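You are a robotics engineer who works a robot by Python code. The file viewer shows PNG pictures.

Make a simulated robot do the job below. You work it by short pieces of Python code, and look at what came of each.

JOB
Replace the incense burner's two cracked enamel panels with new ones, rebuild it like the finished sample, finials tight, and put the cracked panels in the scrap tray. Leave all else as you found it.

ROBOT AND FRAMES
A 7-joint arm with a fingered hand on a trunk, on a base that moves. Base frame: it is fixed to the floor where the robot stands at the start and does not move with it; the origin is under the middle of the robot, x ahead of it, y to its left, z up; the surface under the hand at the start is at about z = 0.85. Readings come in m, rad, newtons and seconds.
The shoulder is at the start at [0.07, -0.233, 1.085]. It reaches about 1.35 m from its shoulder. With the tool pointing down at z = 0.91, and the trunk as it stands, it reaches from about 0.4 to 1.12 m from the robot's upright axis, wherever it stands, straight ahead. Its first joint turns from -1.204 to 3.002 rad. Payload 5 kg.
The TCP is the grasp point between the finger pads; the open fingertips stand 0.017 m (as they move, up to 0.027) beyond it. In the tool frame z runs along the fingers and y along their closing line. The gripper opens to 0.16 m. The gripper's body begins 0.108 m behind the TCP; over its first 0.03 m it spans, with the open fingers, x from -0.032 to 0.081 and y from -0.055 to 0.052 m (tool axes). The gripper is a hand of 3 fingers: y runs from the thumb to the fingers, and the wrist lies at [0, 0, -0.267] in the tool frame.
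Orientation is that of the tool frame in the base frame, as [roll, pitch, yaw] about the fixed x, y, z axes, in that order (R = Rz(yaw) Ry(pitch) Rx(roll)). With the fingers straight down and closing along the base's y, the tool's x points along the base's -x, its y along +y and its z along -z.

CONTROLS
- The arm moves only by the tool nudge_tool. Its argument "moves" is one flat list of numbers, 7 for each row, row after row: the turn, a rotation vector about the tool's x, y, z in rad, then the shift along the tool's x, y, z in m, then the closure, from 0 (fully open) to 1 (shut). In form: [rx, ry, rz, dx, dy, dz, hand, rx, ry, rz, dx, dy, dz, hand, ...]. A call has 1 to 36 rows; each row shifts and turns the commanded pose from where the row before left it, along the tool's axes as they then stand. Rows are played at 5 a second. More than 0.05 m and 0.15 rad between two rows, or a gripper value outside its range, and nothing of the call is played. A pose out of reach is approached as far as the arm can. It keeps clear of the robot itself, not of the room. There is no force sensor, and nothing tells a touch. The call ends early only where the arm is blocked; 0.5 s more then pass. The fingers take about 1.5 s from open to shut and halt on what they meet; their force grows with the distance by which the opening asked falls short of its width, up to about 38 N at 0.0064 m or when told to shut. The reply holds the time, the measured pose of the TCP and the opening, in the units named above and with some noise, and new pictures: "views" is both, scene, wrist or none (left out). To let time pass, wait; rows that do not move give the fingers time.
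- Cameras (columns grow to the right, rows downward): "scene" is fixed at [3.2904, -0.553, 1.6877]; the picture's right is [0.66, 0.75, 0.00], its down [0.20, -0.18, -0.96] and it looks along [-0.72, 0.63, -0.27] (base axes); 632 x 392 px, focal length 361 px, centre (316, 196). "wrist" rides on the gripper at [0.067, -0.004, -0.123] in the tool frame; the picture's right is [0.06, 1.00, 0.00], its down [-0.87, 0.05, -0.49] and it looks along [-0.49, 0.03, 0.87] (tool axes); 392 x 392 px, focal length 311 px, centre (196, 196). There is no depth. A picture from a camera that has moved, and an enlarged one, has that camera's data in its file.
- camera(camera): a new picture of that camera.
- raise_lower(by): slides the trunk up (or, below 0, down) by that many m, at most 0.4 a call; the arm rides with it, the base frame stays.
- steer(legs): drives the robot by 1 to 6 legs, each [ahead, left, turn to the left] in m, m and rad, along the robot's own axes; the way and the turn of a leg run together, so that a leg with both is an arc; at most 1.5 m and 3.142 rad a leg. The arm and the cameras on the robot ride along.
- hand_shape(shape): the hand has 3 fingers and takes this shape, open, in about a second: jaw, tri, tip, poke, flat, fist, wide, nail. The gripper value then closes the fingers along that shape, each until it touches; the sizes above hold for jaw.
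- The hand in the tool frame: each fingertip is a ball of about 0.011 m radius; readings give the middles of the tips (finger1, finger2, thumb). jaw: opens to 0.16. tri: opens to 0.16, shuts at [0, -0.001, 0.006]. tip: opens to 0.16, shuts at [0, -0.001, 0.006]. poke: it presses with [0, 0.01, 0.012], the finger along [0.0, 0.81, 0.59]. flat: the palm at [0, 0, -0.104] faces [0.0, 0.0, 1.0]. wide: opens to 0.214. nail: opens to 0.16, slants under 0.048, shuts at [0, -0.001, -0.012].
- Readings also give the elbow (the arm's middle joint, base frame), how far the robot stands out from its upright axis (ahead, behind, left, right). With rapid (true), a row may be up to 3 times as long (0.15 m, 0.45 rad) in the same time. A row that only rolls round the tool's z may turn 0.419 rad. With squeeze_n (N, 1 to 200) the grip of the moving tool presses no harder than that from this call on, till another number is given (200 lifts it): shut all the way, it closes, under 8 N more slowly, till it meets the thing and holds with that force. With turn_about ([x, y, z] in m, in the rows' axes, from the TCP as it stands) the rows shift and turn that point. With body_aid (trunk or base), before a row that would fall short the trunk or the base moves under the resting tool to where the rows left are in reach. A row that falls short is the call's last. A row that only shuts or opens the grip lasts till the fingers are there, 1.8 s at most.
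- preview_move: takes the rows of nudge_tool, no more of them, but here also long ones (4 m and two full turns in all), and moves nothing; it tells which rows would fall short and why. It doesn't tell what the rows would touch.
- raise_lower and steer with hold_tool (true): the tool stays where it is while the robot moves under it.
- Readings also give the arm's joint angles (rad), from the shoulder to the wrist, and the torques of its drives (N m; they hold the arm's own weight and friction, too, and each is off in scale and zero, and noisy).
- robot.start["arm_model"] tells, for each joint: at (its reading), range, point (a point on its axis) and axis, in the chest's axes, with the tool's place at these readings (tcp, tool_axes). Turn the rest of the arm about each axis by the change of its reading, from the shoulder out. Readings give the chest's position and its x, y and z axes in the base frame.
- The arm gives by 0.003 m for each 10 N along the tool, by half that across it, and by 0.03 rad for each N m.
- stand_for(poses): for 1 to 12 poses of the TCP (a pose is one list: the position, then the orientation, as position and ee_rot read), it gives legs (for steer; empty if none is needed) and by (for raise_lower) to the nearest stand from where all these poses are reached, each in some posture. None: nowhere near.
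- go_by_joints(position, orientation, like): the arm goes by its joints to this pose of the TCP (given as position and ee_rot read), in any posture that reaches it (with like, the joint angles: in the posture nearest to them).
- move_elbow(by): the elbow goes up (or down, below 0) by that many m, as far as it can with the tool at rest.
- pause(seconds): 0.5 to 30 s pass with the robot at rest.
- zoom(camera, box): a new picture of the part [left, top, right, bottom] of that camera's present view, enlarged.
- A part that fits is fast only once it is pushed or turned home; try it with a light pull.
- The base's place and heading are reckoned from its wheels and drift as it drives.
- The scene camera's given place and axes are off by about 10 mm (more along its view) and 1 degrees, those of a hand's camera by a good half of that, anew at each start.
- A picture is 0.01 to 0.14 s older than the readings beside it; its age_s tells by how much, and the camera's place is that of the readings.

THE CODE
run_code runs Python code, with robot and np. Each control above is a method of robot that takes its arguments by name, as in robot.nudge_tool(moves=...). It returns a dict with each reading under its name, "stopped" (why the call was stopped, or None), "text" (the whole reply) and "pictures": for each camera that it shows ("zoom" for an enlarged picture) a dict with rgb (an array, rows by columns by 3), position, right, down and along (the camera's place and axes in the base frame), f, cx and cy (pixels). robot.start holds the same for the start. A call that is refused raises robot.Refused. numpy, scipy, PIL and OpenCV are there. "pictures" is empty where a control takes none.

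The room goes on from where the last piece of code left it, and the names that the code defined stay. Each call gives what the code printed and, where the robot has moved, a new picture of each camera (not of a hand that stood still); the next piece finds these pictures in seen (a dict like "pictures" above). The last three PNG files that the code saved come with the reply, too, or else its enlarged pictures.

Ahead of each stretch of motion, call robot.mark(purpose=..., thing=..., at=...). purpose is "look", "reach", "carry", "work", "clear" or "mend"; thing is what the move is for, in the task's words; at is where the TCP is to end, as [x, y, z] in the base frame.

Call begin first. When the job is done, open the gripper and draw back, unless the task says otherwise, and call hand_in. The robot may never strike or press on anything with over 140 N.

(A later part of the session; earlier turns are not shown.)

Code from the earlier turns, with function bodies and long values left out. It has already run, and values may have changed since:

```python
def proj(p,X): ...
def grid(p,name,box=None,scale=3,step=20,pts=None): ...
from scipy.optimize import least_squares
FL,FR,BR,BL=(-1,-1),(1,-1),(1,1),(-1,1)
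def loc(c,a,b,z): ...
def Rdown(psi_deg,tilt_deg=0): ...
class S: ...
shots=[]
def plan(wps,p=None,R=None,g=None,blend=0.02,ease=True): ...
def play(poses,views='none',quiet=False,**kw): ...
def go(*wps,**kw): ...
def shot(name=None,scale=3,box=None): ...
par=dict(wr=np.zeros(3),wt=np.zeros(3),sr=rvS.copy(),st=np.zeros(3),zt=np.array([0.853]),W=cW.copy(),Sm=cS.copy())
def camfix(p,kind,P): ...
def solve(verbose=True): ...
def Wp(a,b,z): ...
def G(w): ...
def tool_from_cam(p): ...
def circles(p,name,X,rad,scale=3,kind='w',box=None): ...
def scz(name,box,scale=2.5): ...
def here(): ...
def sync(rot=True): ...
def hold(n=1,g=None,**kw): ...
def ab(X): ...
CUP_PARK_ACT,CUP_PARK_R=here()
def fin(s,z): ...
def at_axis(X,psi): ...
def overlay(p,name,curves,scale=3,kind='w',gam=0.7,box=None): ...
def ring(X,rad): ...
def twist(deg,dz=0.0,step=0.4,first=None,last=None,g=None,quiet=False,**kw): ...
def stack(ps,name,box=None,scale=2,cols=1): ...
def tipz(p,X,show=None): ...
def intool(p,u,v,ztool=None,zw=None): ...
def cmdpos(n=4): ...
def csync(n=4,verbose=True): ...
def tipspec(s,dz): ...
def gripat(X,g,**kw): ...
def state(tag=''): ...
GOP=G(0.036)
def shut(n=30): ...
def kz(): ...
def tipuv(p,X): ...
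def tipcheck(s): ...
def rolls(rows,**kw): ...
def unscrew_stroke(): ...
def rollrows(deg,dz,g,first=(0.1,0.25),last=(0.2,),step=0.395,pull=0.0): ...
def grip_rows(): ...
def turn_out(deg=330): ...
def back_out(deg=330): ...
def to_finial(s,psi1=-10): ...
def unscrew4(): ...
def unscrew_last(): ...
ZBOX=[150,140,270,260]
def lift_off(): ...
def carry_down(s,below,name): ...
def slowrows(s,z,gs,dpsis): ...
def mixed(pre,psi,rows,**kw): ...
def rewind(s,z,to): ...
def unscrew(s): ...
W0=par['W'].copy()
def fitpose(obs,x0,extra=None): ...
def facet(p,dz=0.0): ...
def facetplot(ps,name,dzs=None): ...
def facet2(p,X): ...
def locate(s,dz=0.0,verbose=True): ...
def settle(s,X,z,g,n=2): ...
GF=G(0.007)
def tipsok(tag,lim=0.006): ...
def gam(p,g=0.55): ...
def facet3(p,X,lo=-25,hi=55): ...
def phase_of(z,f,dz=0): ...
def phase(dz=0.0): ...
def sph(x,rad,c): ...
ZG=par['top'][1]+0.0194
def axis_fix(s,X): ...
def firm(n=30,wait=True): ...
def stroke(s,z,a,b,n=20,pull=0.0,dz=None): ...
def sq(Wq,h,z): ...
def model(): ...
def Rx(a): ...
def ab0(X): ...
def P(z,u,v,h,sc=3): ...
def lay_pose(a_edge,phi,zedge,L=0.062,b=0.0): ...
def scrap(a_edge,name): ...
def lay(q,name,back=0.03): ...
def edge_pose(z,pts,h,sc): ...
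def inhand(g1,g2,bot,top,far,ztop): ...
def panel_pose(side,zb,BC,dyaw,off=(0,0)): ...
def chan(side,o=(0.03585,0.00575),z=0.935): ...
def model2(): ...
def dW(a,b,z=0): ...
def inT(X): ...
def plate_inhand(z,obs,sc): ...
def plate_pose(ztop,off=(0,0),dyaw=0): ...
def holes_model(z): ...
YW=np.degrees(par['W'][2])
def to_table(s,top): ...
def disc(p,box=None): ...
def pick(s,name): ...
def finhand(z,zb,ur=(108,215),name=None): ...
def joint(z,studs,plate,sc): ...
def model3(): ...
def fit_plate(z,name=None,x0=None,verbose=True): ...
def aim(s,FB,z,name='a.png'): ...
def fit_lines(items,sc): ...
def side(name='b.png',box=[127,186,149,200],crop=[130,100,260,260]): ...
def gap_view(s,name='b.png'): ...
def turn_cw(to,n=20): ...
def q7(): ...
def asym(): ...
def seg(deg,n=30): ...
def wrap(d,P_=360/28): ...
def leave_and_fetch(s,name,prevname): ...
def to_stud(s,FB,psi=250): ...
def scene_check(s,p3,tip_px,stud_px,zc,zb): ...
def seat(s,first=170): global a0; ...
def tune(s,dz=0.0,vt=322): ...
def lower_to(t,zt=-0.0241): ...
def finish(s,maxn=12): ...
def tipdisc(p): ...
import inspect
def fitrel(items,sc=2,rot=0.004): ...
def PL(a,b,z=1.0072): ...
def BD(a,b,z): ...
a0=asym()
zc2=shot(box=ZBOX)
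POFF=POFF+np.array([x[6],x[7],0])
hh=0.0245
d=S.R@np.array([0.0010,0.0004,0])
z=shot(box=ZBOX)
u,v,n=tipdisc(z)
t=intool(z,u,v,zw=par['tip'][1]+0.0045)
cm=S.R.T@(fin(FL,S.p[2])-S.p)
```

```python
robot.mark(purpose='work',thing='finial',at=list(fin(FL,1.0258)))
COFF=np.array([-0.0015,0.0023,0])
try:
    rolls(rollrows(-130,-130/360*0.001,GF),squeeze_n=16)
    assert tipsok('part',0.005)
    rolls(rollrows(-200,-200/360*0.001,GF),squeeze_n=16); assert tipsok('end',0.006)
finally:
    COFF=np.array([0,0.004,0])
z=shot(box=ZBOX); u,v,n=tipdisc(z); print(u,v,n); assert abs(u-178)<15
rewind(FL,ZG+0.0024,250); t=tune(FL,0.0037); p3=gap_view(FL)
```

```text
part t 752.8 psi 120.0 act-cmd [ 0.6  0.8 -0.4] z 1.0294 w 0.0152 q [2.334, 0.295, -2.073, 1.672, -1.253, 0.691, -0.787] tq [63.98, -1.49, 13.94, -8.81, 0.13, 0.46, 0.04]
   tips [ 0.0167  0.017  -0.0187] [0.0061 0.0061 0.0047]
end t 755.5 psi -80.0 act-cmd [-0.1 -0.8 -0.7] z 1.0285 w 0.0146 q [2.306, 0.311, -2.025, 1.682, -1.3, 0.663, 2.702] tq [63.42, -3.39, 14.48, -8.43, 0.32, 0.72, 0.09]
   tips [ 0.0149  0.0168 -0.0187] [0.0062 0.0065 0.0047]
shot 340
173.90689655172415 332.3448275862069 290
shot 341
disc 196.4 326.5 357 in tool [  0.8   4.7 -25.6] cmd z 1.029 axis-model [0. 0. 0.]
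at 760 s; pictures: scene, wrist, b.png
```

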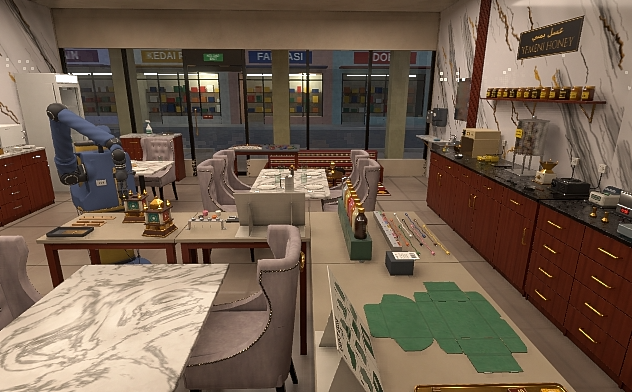

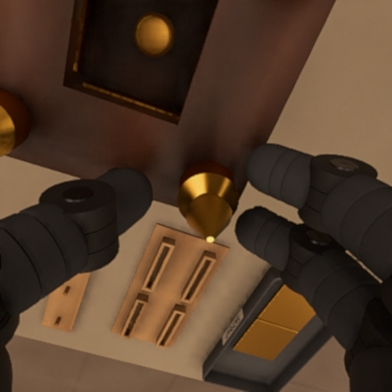

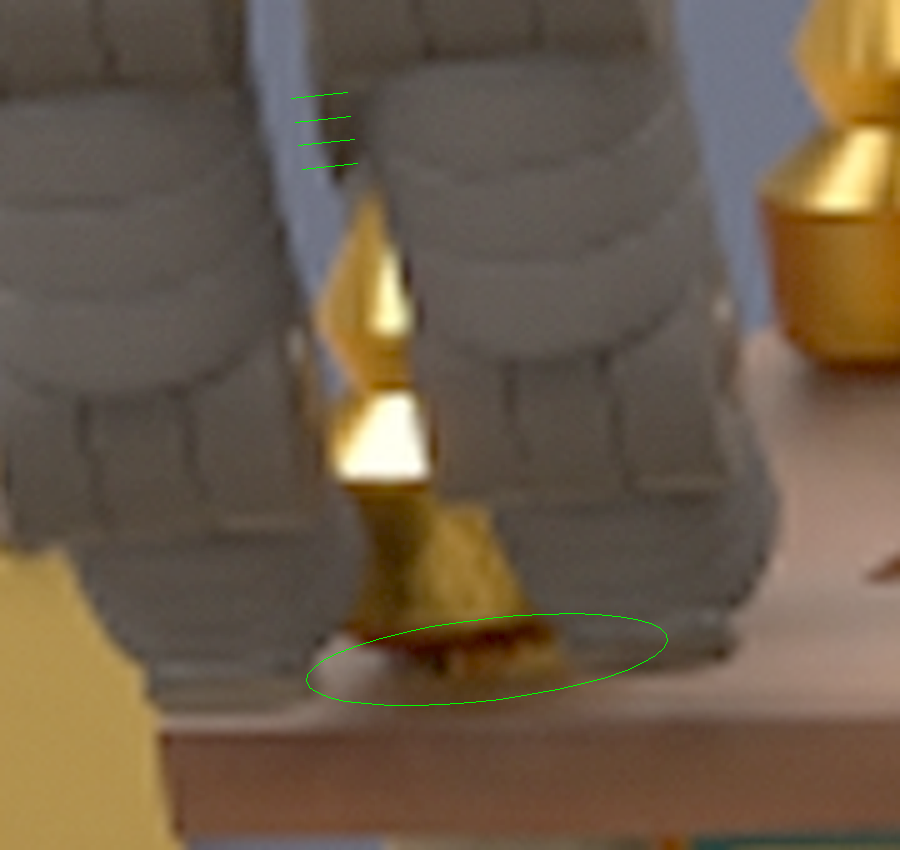

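```python
turn_cw(-80); rewind(FL,ZG+0.0015,250); t=tune(FL,0.0028)
turn_cw(-80); rewind(FL,ZG+0.0006,250); t=tune(FL,0.0019)
turn_cw(-80); print('q7',q7()); rewind(FL,ZG-0.0006,250); t=tune(FL,0.001); state()
```

```text
grip t 761.1 psi 249.312 act-cmd [ 0.3 -0.1 -0.9] z 1.0282 w 0.0162 q [2.585, 0.126, -2.489, 1.754, -0.674, 0.864, -2.806] tq [60.07, 3.59, 8.44, -11.45, -0.15, 0.59, 0.25]
   tips [ 0.019   0.0187 -0.0181] [0.0058 0.0058 0.004 ]
  end t 765.0 psi -80.0 act-cmd [ 1.8 -0.2 -1.9] z 1.0263 w 0.0161 q [2.288, 0.321, -1.997, 1.684, -1.33, 0.644, 2.695] tq [65.62, 0.16, 13.84, -8.5, -0.43, 0.69, 0.0]
   tips [ 0.0176  0.0184 -0.0181] [0.0049 0.0057 0.004 ]
shot 342
disc 188.5 319.6 397 in tool [  0.4   4.  -24. ] cmd z 1.0281 axis-model [0. 0. 0.]
  grip t 771.1 psi 249.312 act-cmd [ 0.7 -1.6 -0.9] z 1.0273 w 0.0172 q [2.587, 0.122, -2.496, 1.754, -0.667, 0.869, -2.796] tq [63.15, 5.99, 8.97, -12.66, -0.08, 0.38, 0.24]
   tips [ 0.019   0.0186 -0.0183] [0.0061 0.0058 0.0038]
  end t 774.9 psi -80.0 act-cmd [-0.1  0.6 -0.1] z 1.0272 w 0.0161 q [2.288, 0.321, -1.997, 1.682, -1.332, 0.649, 2.686] tq [67.0, -0.26, 14.8, -8.57, -0.44, 0.96, 0.06]
   tips [ 0.0185  0.0186 -0.017 ] [0.0067 0.0058 0.0038]
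shot 343
disc 192.0 317.3 352 in tool [  0.7   4.3 -23.9] cmd z 1.0272 axis-model [0. 0. 0.]
  grip t 781.0 psi 249.312 act-cmd [-0.3 -0.4 -0.6] z 1.0267 w 0.0211 q [2.581, 0.126, -2.491, 1.754, -0.674, 0.864, -2.8] tq [60.07, 3.92, 8.43, -11.92, -0.09, 0.55, 0.21]
   tips [ 0.0179  0.0176 -0.0181] [0.0048 0.0055 0.003 ]
  end t 785.0 psi -80.0 act-cmd [1.4 1.  0.3] z 1.0266 w 0.0181 q [2.292, 0.318, -2.005, 1.684, -1.323, 0.651, 2.697] tq [62.47, 0.12, 13.62, -8.56, -0.77, 0.42, 0.06]
   tips [ 0.0165  0.0183 -0.0181] [0.0064 0.0067 0.003 ]
q7 0.06
shot 344
disc 190.5 322.0 360 in tool [  1.1   4.1 -25.3] cmd z 1.026 axis-model [0. 0. 0.]
 t 789.4 psi 250.0 act-cmd [ 0.2 -0.3 -0.6] z 1.0255 w 0.0379 q [2.616, 0.082, -2.564, 1.763, -0.553, 0.883, -2.758] tq [55.75, 5.4, 6.47, -11.98, -0.2, 0.3, 0.18]
at 789 s; pictures: scene, wrist, 2068_zoom.png, 2082_zoom.png, 2096_zoom.png
```

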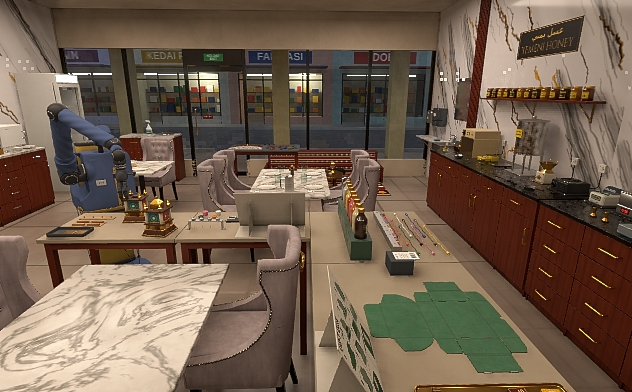

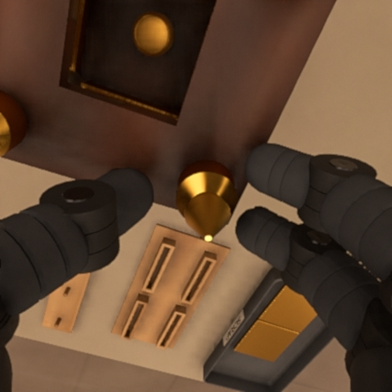

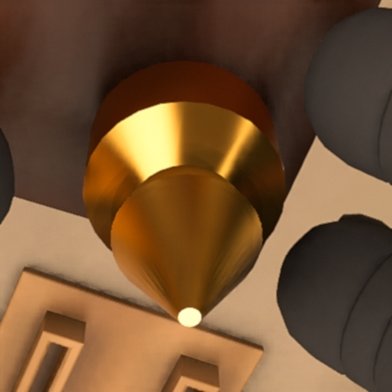

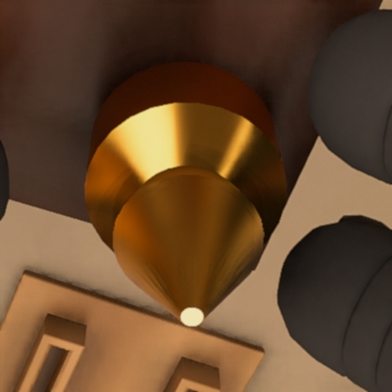

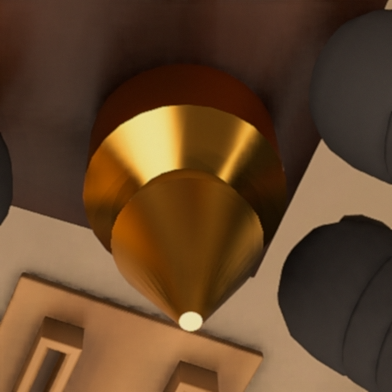

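```python
ph=seat(FL); state()
```

```text
grip t 791.6 psi 250.0 act-cmd [-0.2  0.  -0.2] z 1.0258 w 0.0187 q [2.616, 0.082, -2.562, 1.763, -0.555, 0.881, -2.752] tq [61.22, 6.03, 7.83, -12.5, 0.07, 0.58, 0.2]
   tips [ 0.0183  0.0173 -0.0168] [0.0049 0.0061 0.0032]
   psi 80 q7tq 0.42 tips [ 0.0183  0.0174 -0.0168] tq [0.06, 0.29] t 794.3
shot 345
shot 346
   facets {'ph': 9.0, 'hand': -100.3, 'rel': 6.4, 'amp': 29, 'fit': 10, 'span': 64}
 t 794.3 psi 80.0 act-cmd [-0.2  0.3 -0.4] z 1.0252 w 0.0179 q [2.334, 0.293, -2.082, 1.676, -1.248, 0.689, -0.087] tq [69.22, -0.03, 15.53, -10.48, 0.06, 0.29, 0.42]
at 794 s; pictures: scene, wrist, 2103_zoom.png, 2104_zoom.png
```

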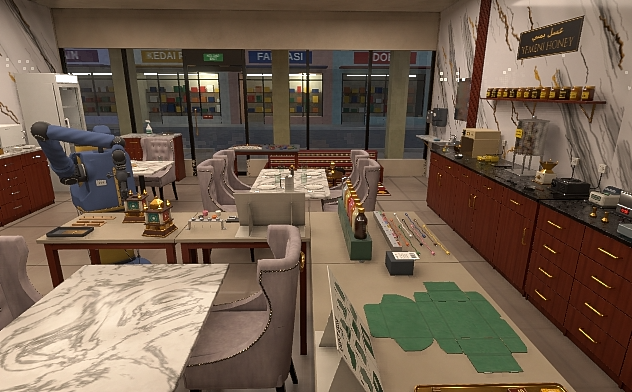

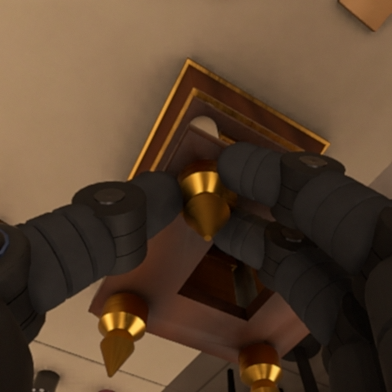

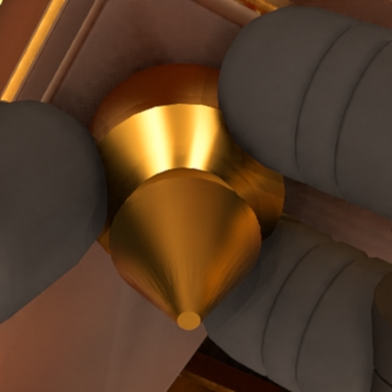

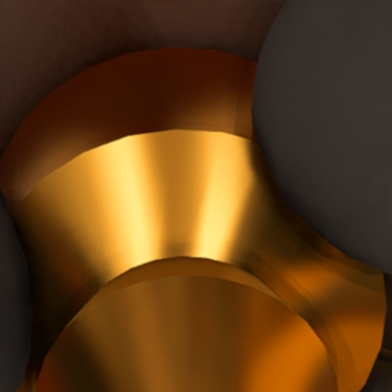

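```python
for d in (30,30):
    seg(d)
    if q7()>0.5 or abs(asym()-a0)>0.002: break
if abs(asym()-a0)<0.003: print(finish(FL,11))
```

```text
psi 50 q7tq 0.35 tips [ 0.0174  0.0174 -0.0168] tq [-0.12, 0.72] t 795.3
   psi 20 q7tq 0.38 tips [ 0.0174  0.0174 -0.0168] tq [-0.87, 0.99] t 796.3
shot 347
shot 348
   facets {'ph': 5.2, 'hand': -159.6, 'rel': 10.6, 'amp': 31, 'fit': 8, 'span': 51}
   psi 11 q7tq 0.42 tips [ 0.0174  0.0174 -0.0168] tq [-0.24, 0.49] t 797.1
shot 349
shot 350
   facets {'ph': 9.1, 'hand': -168.8, 'rel': 10.7, 'amp': 27, 'fit': 6, 'span': 54}
      slip 0.1
   psi 2 q7tq 0.37 tips [ 0.0174  0.0174 -0.0168] tq [-0.19, -0.56] t 798.1
shot 351
shot 352
   facets {'ph': 3.4, 'hand': -177.6, 'rel': 1.0, 'amp': 31, 'fit': 9, 'span': 53}
      slip 3.2
   psi -7 q7tq 0.52 tips [ 0.0174  0.0174 -0.0168] tq [-0.4, -0.46] t 798.9
shot 353
shot 354
   facets {'ph': 8.8, 'hand': 173.4, 'rel': 2.5, 'amp': 31, 'fit': 7, 'span': 46}
      slip 1.5
   psi -16 q7tq 0.54 tips [ 0.0174  0.0174 -0.0168] tq [0.3, 0.05] t 799.8
shot 355
shot 356
   facets {'ph': 1.3, 'hand': 164.8, 'rel': 3.7, 'amp': 34, 'fit': 7, 'span': 46}
      slip 1.2
   psi -25 q7tq 0.61 tips [ 0.0174  0.0174 -0.0168] tq [0.34, -0.84] t 800.6
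shot 357
shot 358
   facets {'ph': 8.4, 'hand': 155.8, 'rel': 6.9, 'amp': 32, 'fit': 10, 'span': 50}
      slip 3.2
   psi -34 q7tq 0.58 tips [ 0.0174  0.0174 -0.0168] tq [-0.13, -0.84] t 801.4
shot 359
shot 360
   facets {'ph': 2.8, 'hand': 146.4, 'rel': 10.7, 'amp': 24, 'fit': 8, 'span': 49}
      slip 3.8
   psi -43 q7tq 0.56 tips [ 0.0148  0.0175 -0.0168] tq [-0.33, -1.17] t 802.4
shot 361
shot 362
   facets {'ph': 2.0, 'hand': 137.7, 'rel': 5.7, 'amp': 36, 'fit': 8, 'span': 46}
      slip 7.9
followed 42 peak 0.61
(42.18571428571428, 0.61)
at 803 s; pictures: scene, wrist, 2128_zoom.png, 2130_zoom.png, 2131_zoom.png
```

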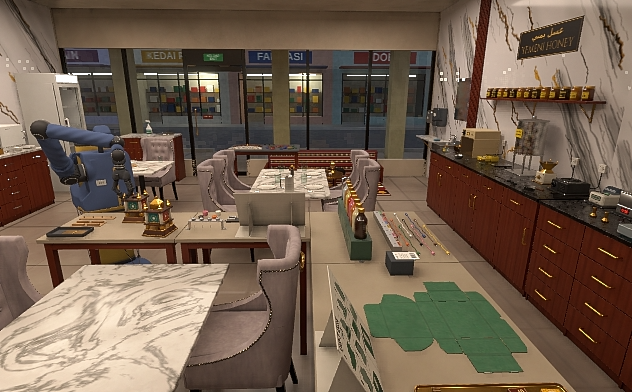

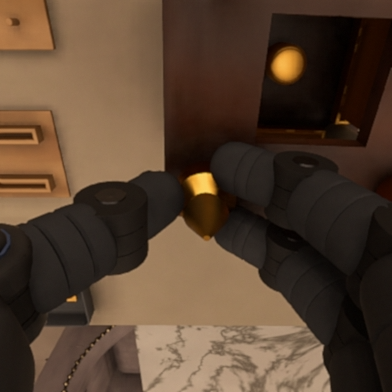

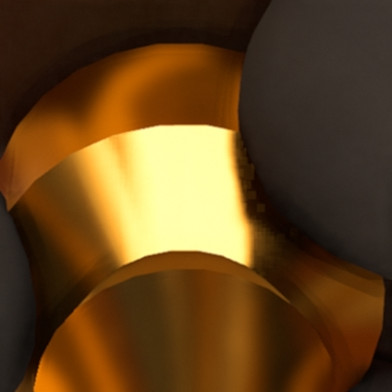

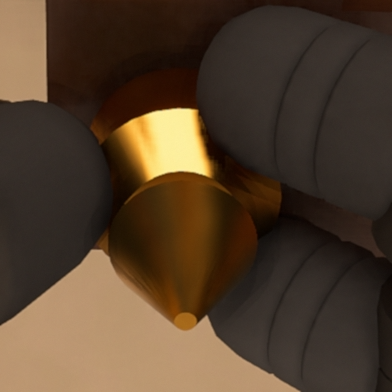

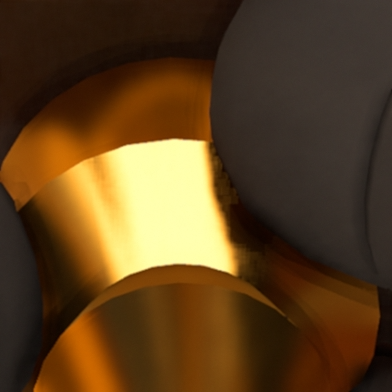

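```python
print(CUP_PARK_ACT,CUP_PARK_R.round(3),ab(CUP_PARK_ACT),YW)
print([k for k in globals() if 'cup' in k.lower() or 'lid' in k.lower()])
print({k:(np.round(v,4) if not isinstance(v,dict) else '') for k,v in par.items() if not k.startswith('j')})
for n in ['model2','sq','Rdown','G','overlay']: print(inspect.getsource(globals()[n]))
p=shot(); overlay(p,'a.png',model3(),scale=2)
c=camfix(seen['scene'],'s',par); u,v=proj(c,np.array([0.8,0.1,0.95]))[0]; print(u,v)
scz('b.png',[int(u)-45,int(v)-28,int(u)+45,int(v)+28],scale=2)
```

```text
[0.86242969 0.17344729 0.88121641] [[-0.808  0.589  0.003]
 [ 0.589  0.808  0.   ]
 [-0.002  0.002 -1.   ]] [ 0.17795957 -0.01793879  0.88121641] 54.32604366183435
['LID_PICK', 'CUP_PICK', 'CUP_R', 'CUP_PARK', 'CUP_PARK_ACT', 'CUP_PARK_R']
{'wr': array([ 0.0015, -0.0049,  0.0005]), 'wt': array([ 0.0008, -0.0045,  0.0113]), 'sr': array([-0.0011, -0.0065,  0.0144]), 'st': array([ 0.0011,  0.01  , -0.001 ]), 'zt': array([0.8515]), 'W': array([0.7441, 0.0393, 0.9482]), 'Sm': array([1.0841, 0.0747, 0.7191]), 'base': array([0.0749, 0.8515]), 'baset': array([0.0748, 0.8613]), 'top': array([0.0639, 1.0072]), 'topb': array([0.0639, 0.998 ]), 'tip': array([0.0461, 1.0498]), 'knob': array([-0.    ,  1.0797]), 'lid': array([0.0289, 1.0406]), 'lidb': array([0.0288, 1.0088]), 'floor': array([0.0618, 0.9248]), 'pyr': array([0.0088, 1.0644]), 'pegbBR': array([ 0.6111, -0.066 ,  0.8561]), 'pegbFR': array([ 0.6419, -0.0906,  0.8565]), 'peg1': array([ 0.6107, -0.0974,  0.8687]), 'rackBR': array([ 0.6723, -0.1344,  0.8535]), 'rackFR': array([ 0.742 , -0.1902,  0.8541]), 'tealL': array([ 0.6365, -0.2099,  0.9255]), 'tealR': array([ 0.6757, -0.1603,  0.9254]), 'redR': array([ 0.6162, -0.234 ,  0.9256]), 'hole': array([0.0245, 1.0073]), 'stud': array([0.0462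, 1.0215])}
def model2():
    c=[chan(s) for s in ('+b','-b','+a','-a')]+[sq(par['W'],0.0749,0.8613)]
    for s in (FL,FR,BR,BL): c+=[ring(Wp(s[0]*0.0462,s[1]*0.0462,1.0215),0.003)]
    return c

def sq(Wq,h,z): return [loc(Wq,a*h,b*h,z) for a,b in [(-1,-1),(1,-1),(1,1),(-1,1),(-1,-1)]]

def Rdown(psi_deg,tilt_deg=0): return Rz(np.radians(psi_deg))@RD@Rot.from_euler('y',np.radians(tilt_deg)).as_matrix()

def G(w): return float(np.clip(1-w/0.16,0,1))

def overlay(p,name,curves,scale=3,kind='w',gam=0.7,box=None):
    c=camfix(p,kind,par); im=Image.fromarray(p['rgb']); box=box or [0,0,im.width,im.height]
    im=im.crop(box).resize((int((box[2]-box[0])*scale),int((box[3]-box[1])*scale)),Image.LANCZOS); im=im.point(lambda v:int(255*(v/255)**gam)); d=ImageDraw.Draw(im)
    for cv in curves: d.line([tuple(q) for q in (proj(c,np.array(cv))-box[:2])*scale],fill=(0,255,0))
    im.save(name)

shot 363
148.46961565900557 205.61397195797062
at 803 s; pictures: a.png, b.png
```

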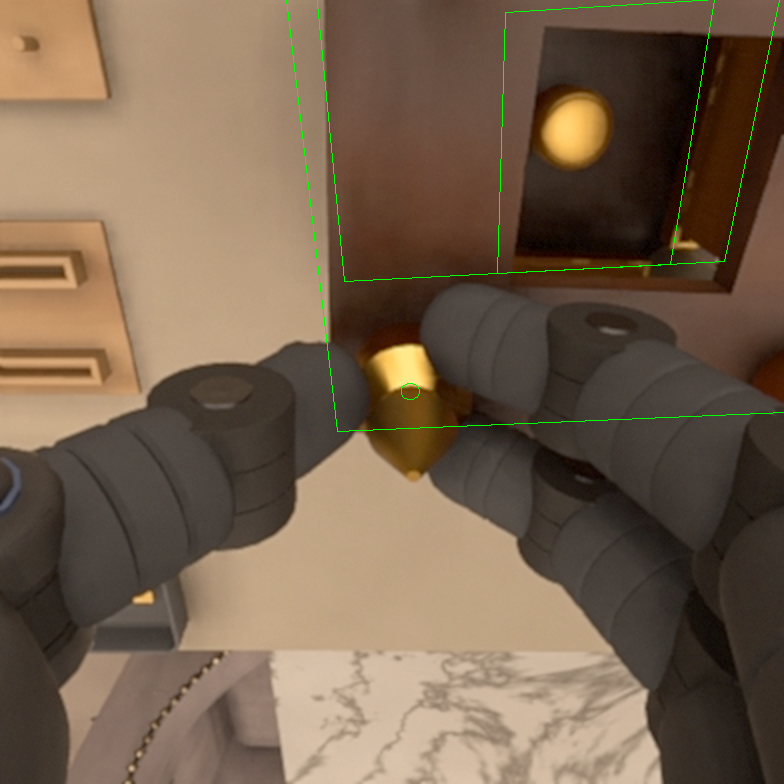

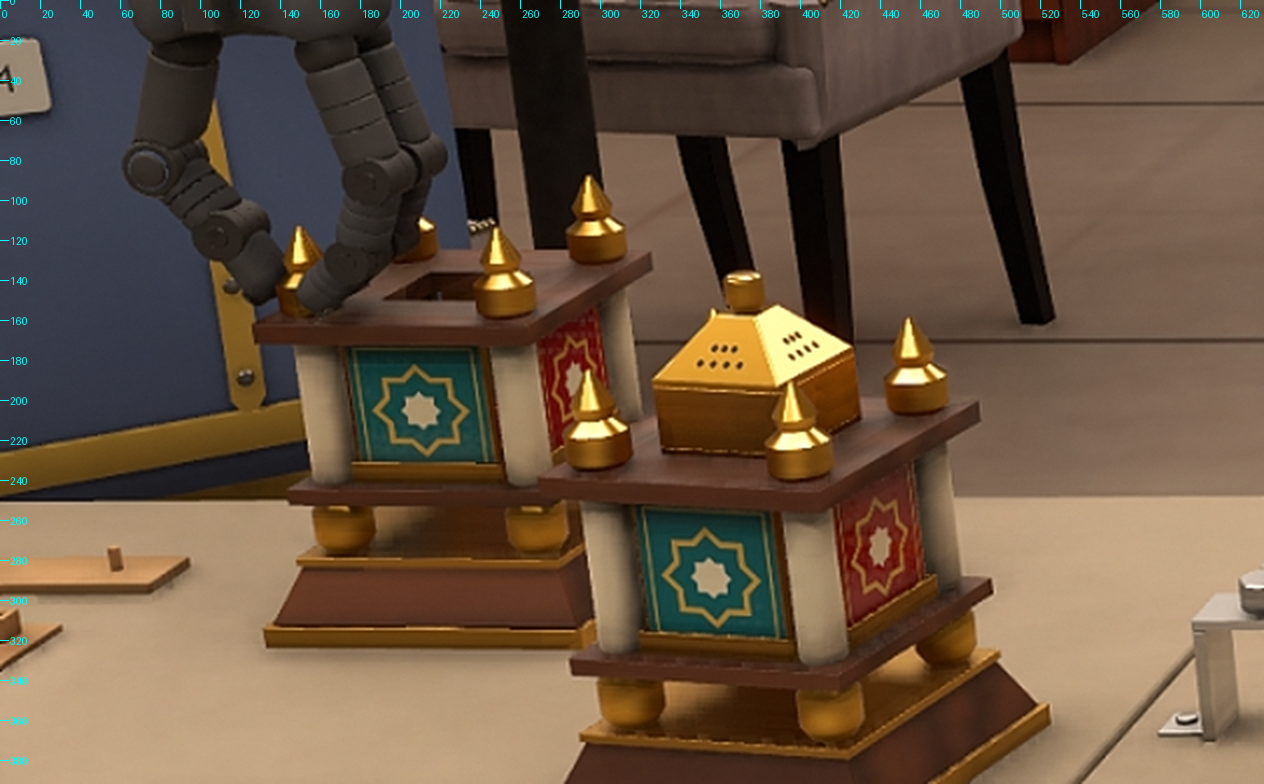

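```python
z1=shot(box=[235,0,315,80]); z2=shot(box=[235,95,315,175]); z3=shot(box=[312,95,392,175])
for i,z in enumerate((z1,z2,z3)): grid(z,'abc'[i]+'.png',scale=2)
print(W0)
```

```text
shot 364
shot 365
shot 366
[0.7271086  0.03774251 0.93902508]
at 803 s; pictures: a.png, b.png, c.png
```

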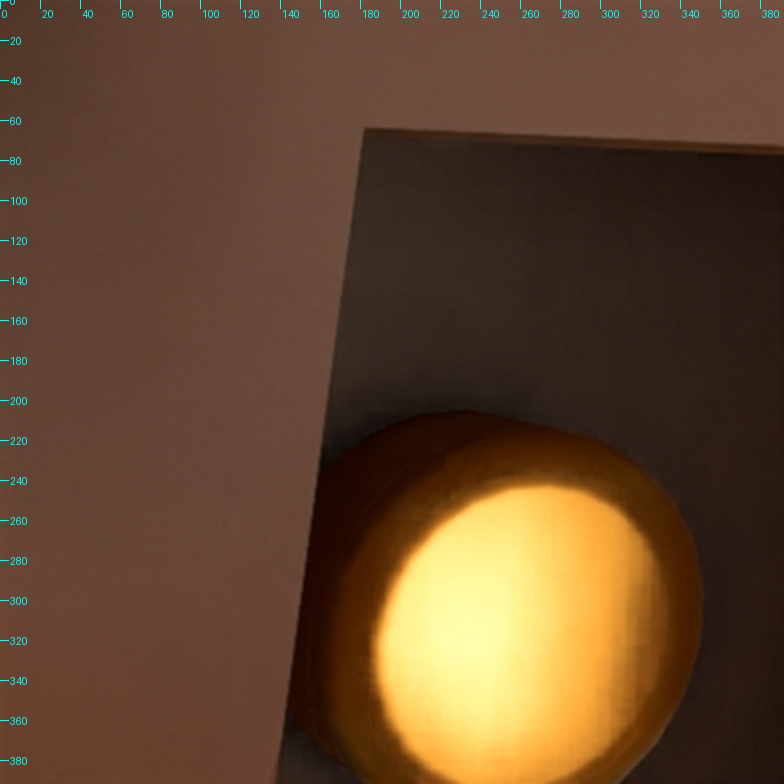

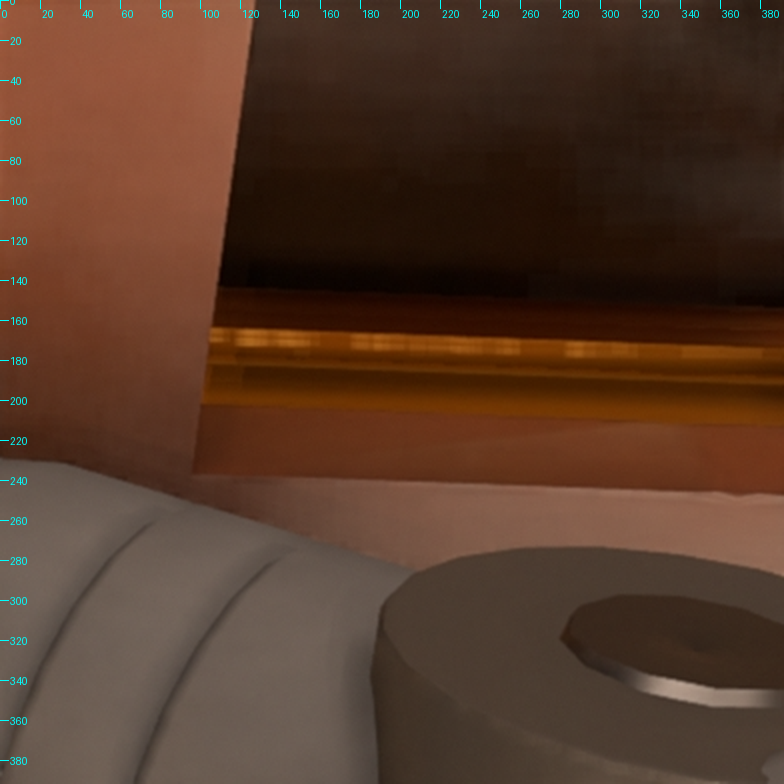

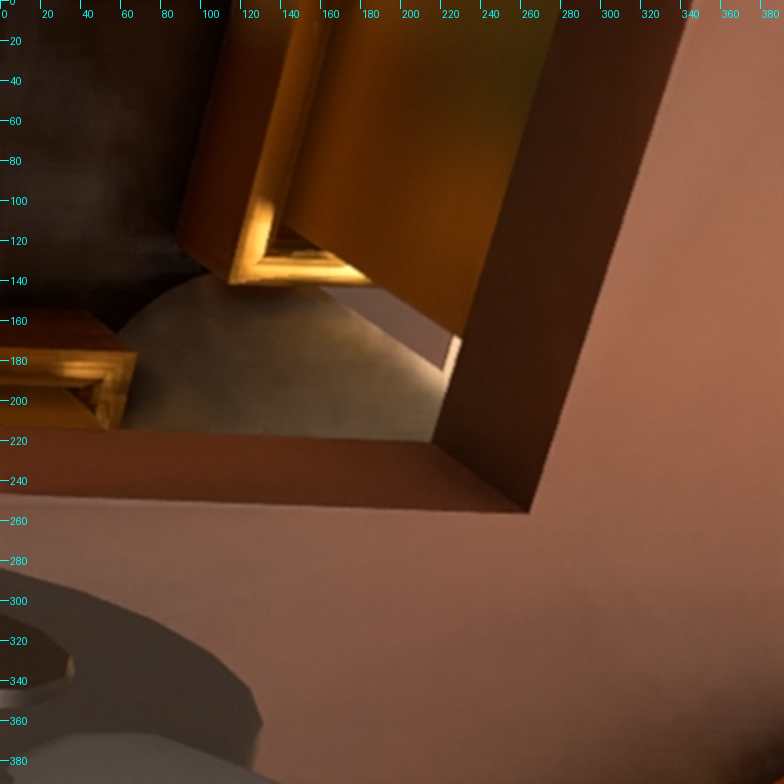

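```python
def fit_sq(items,sc=2,x0=None,zprior=0.001):
    """items: (picture,(u,v),(a,b,z)); returns centre x,y,yaw and dz"""
    def f(x):
        r=[]
        for z,uv,(a,b,h) in items:
            q=proj(camfix(z,'w',par),loc(x[:3],a,b,h+x[3]))[0]; r+=list((q-np.array(uv)/sc)/(z['f']/311)/0.3)
        return np.array(r+[x[3]/zprior])
    o=least_squares(f,[*(par['W'] if x0 is None else x0),0],x_scale=0.001); print('res',o.fun.round(1),'xy',o.x[:2].round(4),'yaw',np.degrees(o.x[2]).round(2),'dz',(o.x[3]*1000).round(1)); return o.x
H1=fit_sq([(z1,(364,128),(-hh,hh,1.0072)),(z2,(192,474),(-hh,-hh,1.0072)),(z3,(529,514),(hh,-hh,1.0072))])
Wn=H1[:3]-POFF; print('vs model',((Wn-par['W'])[:2]*1000).round(1),'from start',(np.linalg.norm((Wn-W0)[:2])*1000).round(1),'mm',np.degrees(Wn[2]-W0[2]).round(1),'deg')
W_before=par['W'].copy(); par['W']=Wn; YW=np.degrees(Wn[2])
print('FL axis',fin(FL,1.0),'hand axis',S.p+S.R@COFF, 'cup in ab',ab(CUP_PARK_ACT))
```

```text
res [ 0.   0.5  0.  -0.6 -0.1 -0.1  2. ] xy [0.7505 0.0386] yaw 48.98 dz 2.0
vs model [6.5 0.8] from start 23.6 mm -4.8 deg
FL axis [ 0.7550936  -0.02497549  1.        ] hand axis [ 0.75464914 -0.02503877  1.02523433] cup in ab [0.17401483 0.00312683 0.88121641]
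at 803 s; pictures: none, as the robot has not moved
```

```python
robot.mark(purpose='clear',thing='finial',at=list(S.p+[0,0,0.06]))
play([(S.p,S.R,G(0.022)),(S.p,S.R,GOP)],quiet=True); csync(2)
robot.mark(purpose='reach',thing='cup with its lid',at=list(CUP_PARK_ACT))
p0=S.p.copy(); C=CUP_PARK_ACT.copy(); Rc=Rdown(-36.1); top=1.097
wps=[dict(p=[p0[0],p0[1],1.06],v=0.02,b=0.005),dict(p=[p0[0],p0[1],top],v=0.03,b=0.015),dict(p=[C[0],C[1],top],R=Rc,g=G(0.078),v=0.038,b=0.045),dict(p=[C[0],C[1],0.96],v=0.03)]
ps=plan(wps); pts=[(x_,y,z) for x_ in(-.03,.03) for y,z in [(-0.06,0.024),(0.06,0.024),(0.09,-0.025),(-0.09,-0.025)]]
lo=min((p_+R_@np.array(q))[2] for p_,R_,g_ in ps if np.linalg.norm((p_-p0)[:2])>0.004 for q in pts if np.abs(ab(p_+R_@np.array(q))[:2]).max()<0.07)
print('lowest',lo,len(ps)); assert lo>1.058
play(ps); S.psi=-36.1
def cupmodel(Cq,zs):
    """Cq: x,y,yaw; zs: height of the box's underside"""
    return [sq(Cq,0.0288,zs+0.0016),sq(Cq,0.0289,zs+0.0334),sq(Cq,0.0088,zs+0.0572),ring(np.array([Cq[0],Cq[1],zs+0.0725]),0.007)]
Cq=np.array([C[0],C[1],np.radians(-36.1+90)]); zs=par['zt'][0]+0.011
p=shot(); overlay(p,'a.png',cupmodel(Cq,zs),scale=3)
```

```text
csync [-0.2 -0.   0.7] [ 0.01 -0.01 -0.01] actual-cmd [ 1.4  0.2 -0.9]
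lowest 1.0729863941300648 15
t 808.0 stopped None pos [0.8612 0.1744 0.9583] err mm [-1.2  1.  -1.7] roterr [-0.04  0.1  -0.14] psi -36.2 w 0.0778 q [2.171, -0.115, -2.162, 1.18, -1.189, 0.792, 1.899]
shot 367
at 808 s; pictures: scene, wrist, a.png
```

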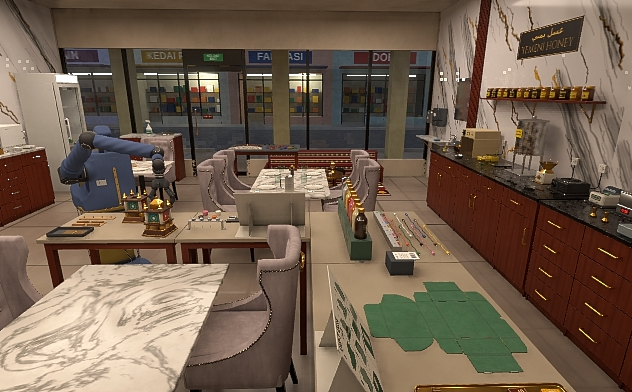

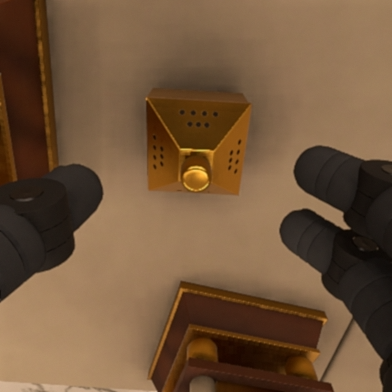

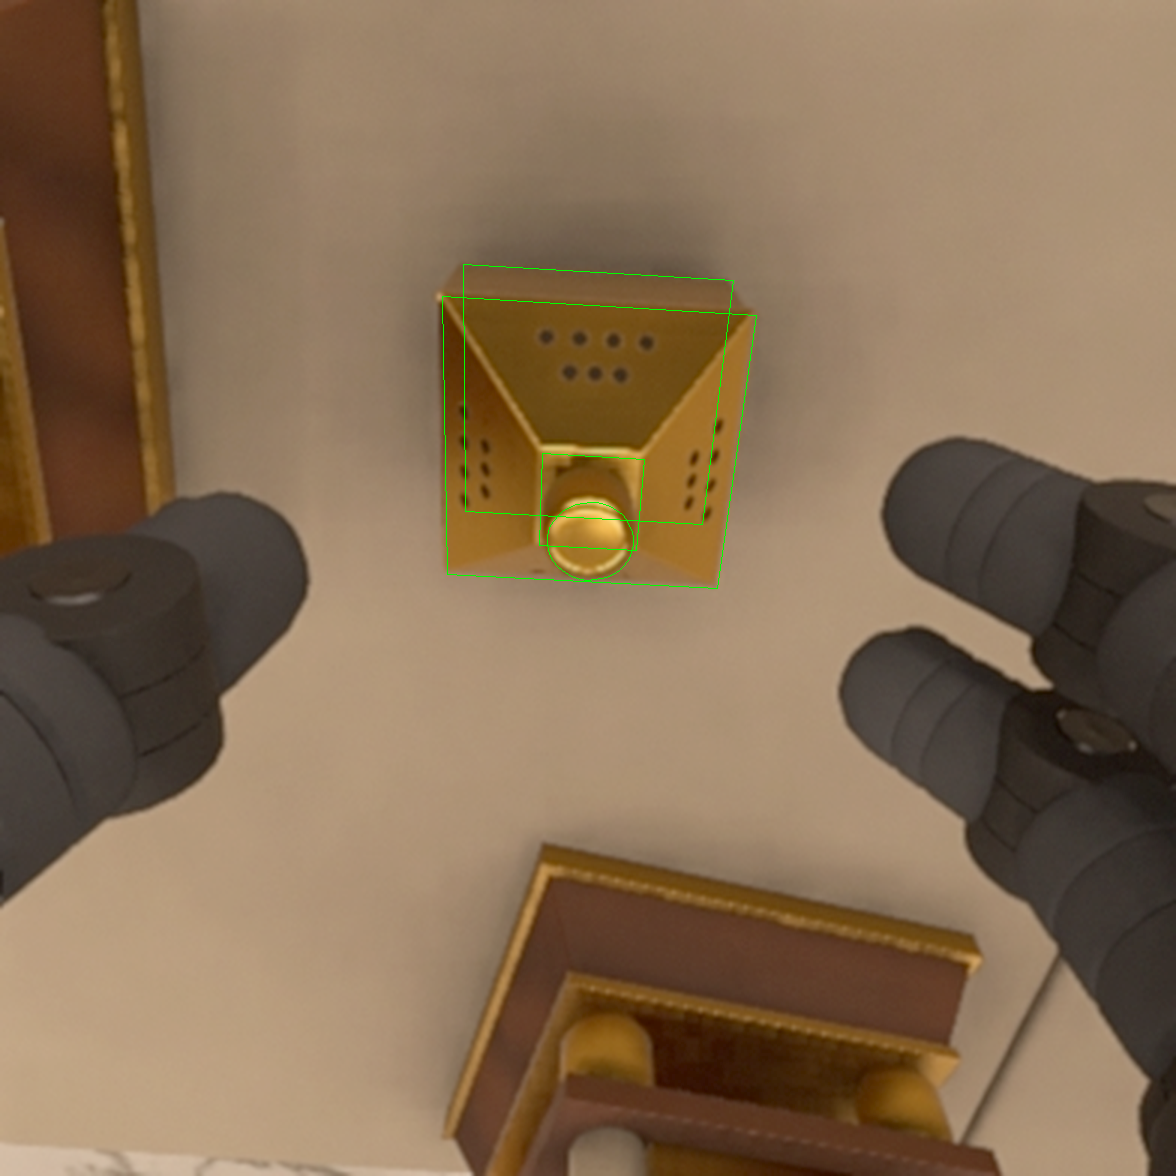

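```python
csync(2)
T=np.array([C[0],C[1],0.8815])
go(dict(p=T+[0,0,0.012],v=0.02),dict(p=T,v=0.007,g=G(0.07)),quiet=True)
pa_=shot(); 
hold(1,g=G(0.04),squeeze_n=14,quiet=True); state('grip'); print(np.array(S.last['fingertips']))
pg=shot(); overlay(pg,'a.png',cupmodel(Cq,zs),scale=3)
```

```text
csync [ 0.  -0.2 -0.2] [-0.   -0.01  0.02] actual-cmd [-1.7  1.1 -0.3]
shot 368
grip t 811.0 psi -36.1 act-cmd [0.9 0.3 0. ] z 0.8815 w 0.0538 q [2.082, -0.096, -2.159, 1.222, -1.134, 0.684, 1.951] tq [77.1, 10.38, 11.69, -9.46, -0.11, 0.24, 0.2]
[[ 0.0153  0.0371  0.0057]
 [-0.015   0.0373  0.0062]
 [ 0.0001 -0.038   0.0053]]
shot 369
at 811 s; pictures: scene, wrist, a.png
```

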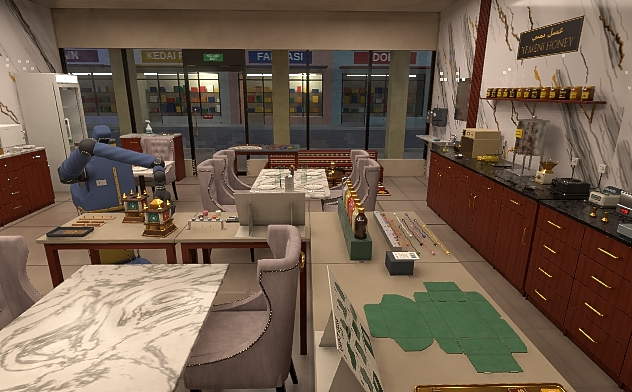

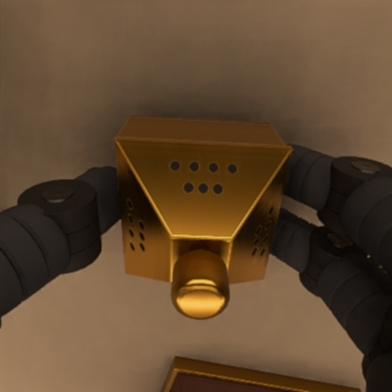

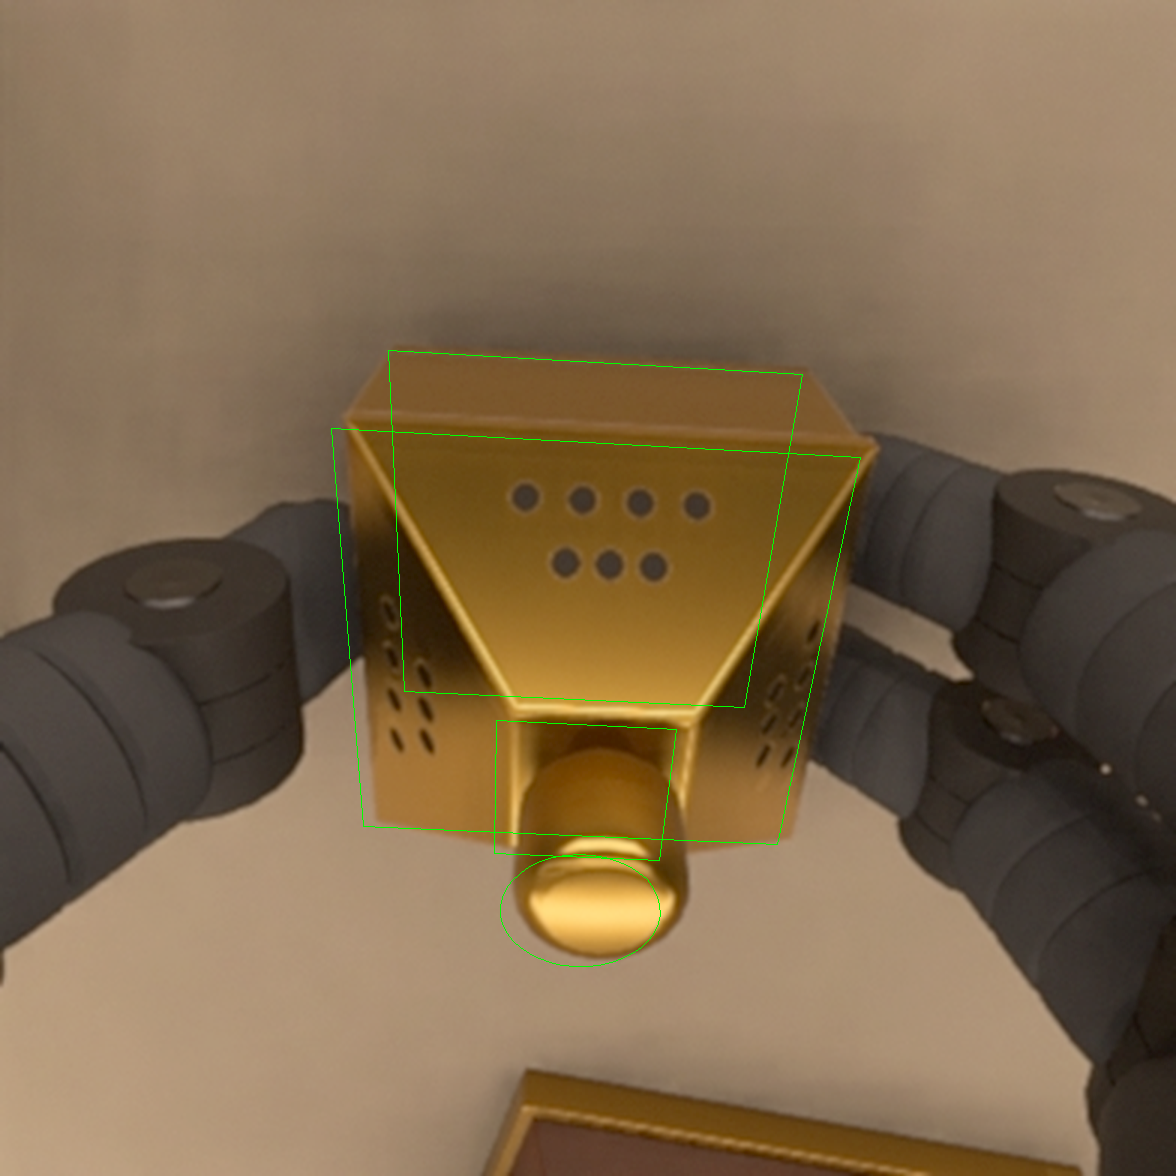

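```python
HC=par['W']+POFF
robot.mark(purpose='carry',thing='cup with its lid',at=[HC[0],HC[1],1.026])
csync(2); p0=S.p.copy(); Rp=Rdown(YW-90); top=1.102
Tq=np.array([HC[0],HC[1],1.045])-Rp@np.array([0,-0.0004,0])
wps=[dict(p=p0+[0,0,0.012],v=0.006,b=0.004),dict(p=[p0[0],p0[1],top],v=0.028,b=0.03),dict(p=[Tq[0],Tq[1],top],R=Rp,v=0.024,b=0.014),dict(p=Tq+[0,0,0.012],v=0.014),dict(p=Tq,v=0.006)]
ps=plan(wps); box=[(x_,y,0.031) for x_ in(-.029,0,.029) for y in (-.029,0,.029)]
lo=min((p_+R_@np.array(q))[2] for p_,R_,g_ in ps if np.linalg.norm((p_-Tq)[:2])>0.003 for q in box if np.abs(ab(p_+R_@np.array(q))[:2]).max()<0.07)
print('lowest',lo,len(ps)); assert lo>1.058
play(ps[:4],quiet=True); state('lift'); pl=shot(); assert S.last['gripper_width']>0.052
play(ps[4:]); S.psi=YW-90
p=shot(); overlay(p,'a.png',model3()+[ring(fin(s,1.0498),0.0012) for s in (FL,FR,BR,BL)],scale=3)
c=camfix(seen['scene'],'s',par); u,v=proj(c,np.array([HC[0],HC[1],1.02]))[0]
p3=robot.zoom(camera='scene',box=[int(u)-18,int(v)-11,int(u)+18,int(v)+11])['pictures']['zoom']; overlay(p3,'b.png',[sq(HC,0.0245,1.0072)],scale=2,kind='s',gam=0.6)
```

```text
csync [ 0.1 -0.1 -0.1] [0.01 0.01 0.  ] actual-cmd [0.8 0.3 0.2]
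lowest 1.0700095035968176 23
lift t 812.3 psi -36.1 act-cmd [-0.8  3.1  1.2] z 0.9364 w 0.0538 q [2.145, -0.108, -2.161, 1.194, -1.168, 0.759, 1.918] tq [77.31, 12.17, 10.72, -10.69, -0.24, 0.29, 0.18]
shot 370
t 816.4 stopped None pos [0.7497 0.039  1.044 ] err mm [-1.1  0.1 -1. ] roterr [-0.1  -0.06 -0.38] psi -41.4 w 0.0538 q [2.375, 0.187, -2.096, 1.63, -1.183, 0.759, 2.101]
shot 371
at 816 s; pictures: scene, wrist, a.png, b.png
```

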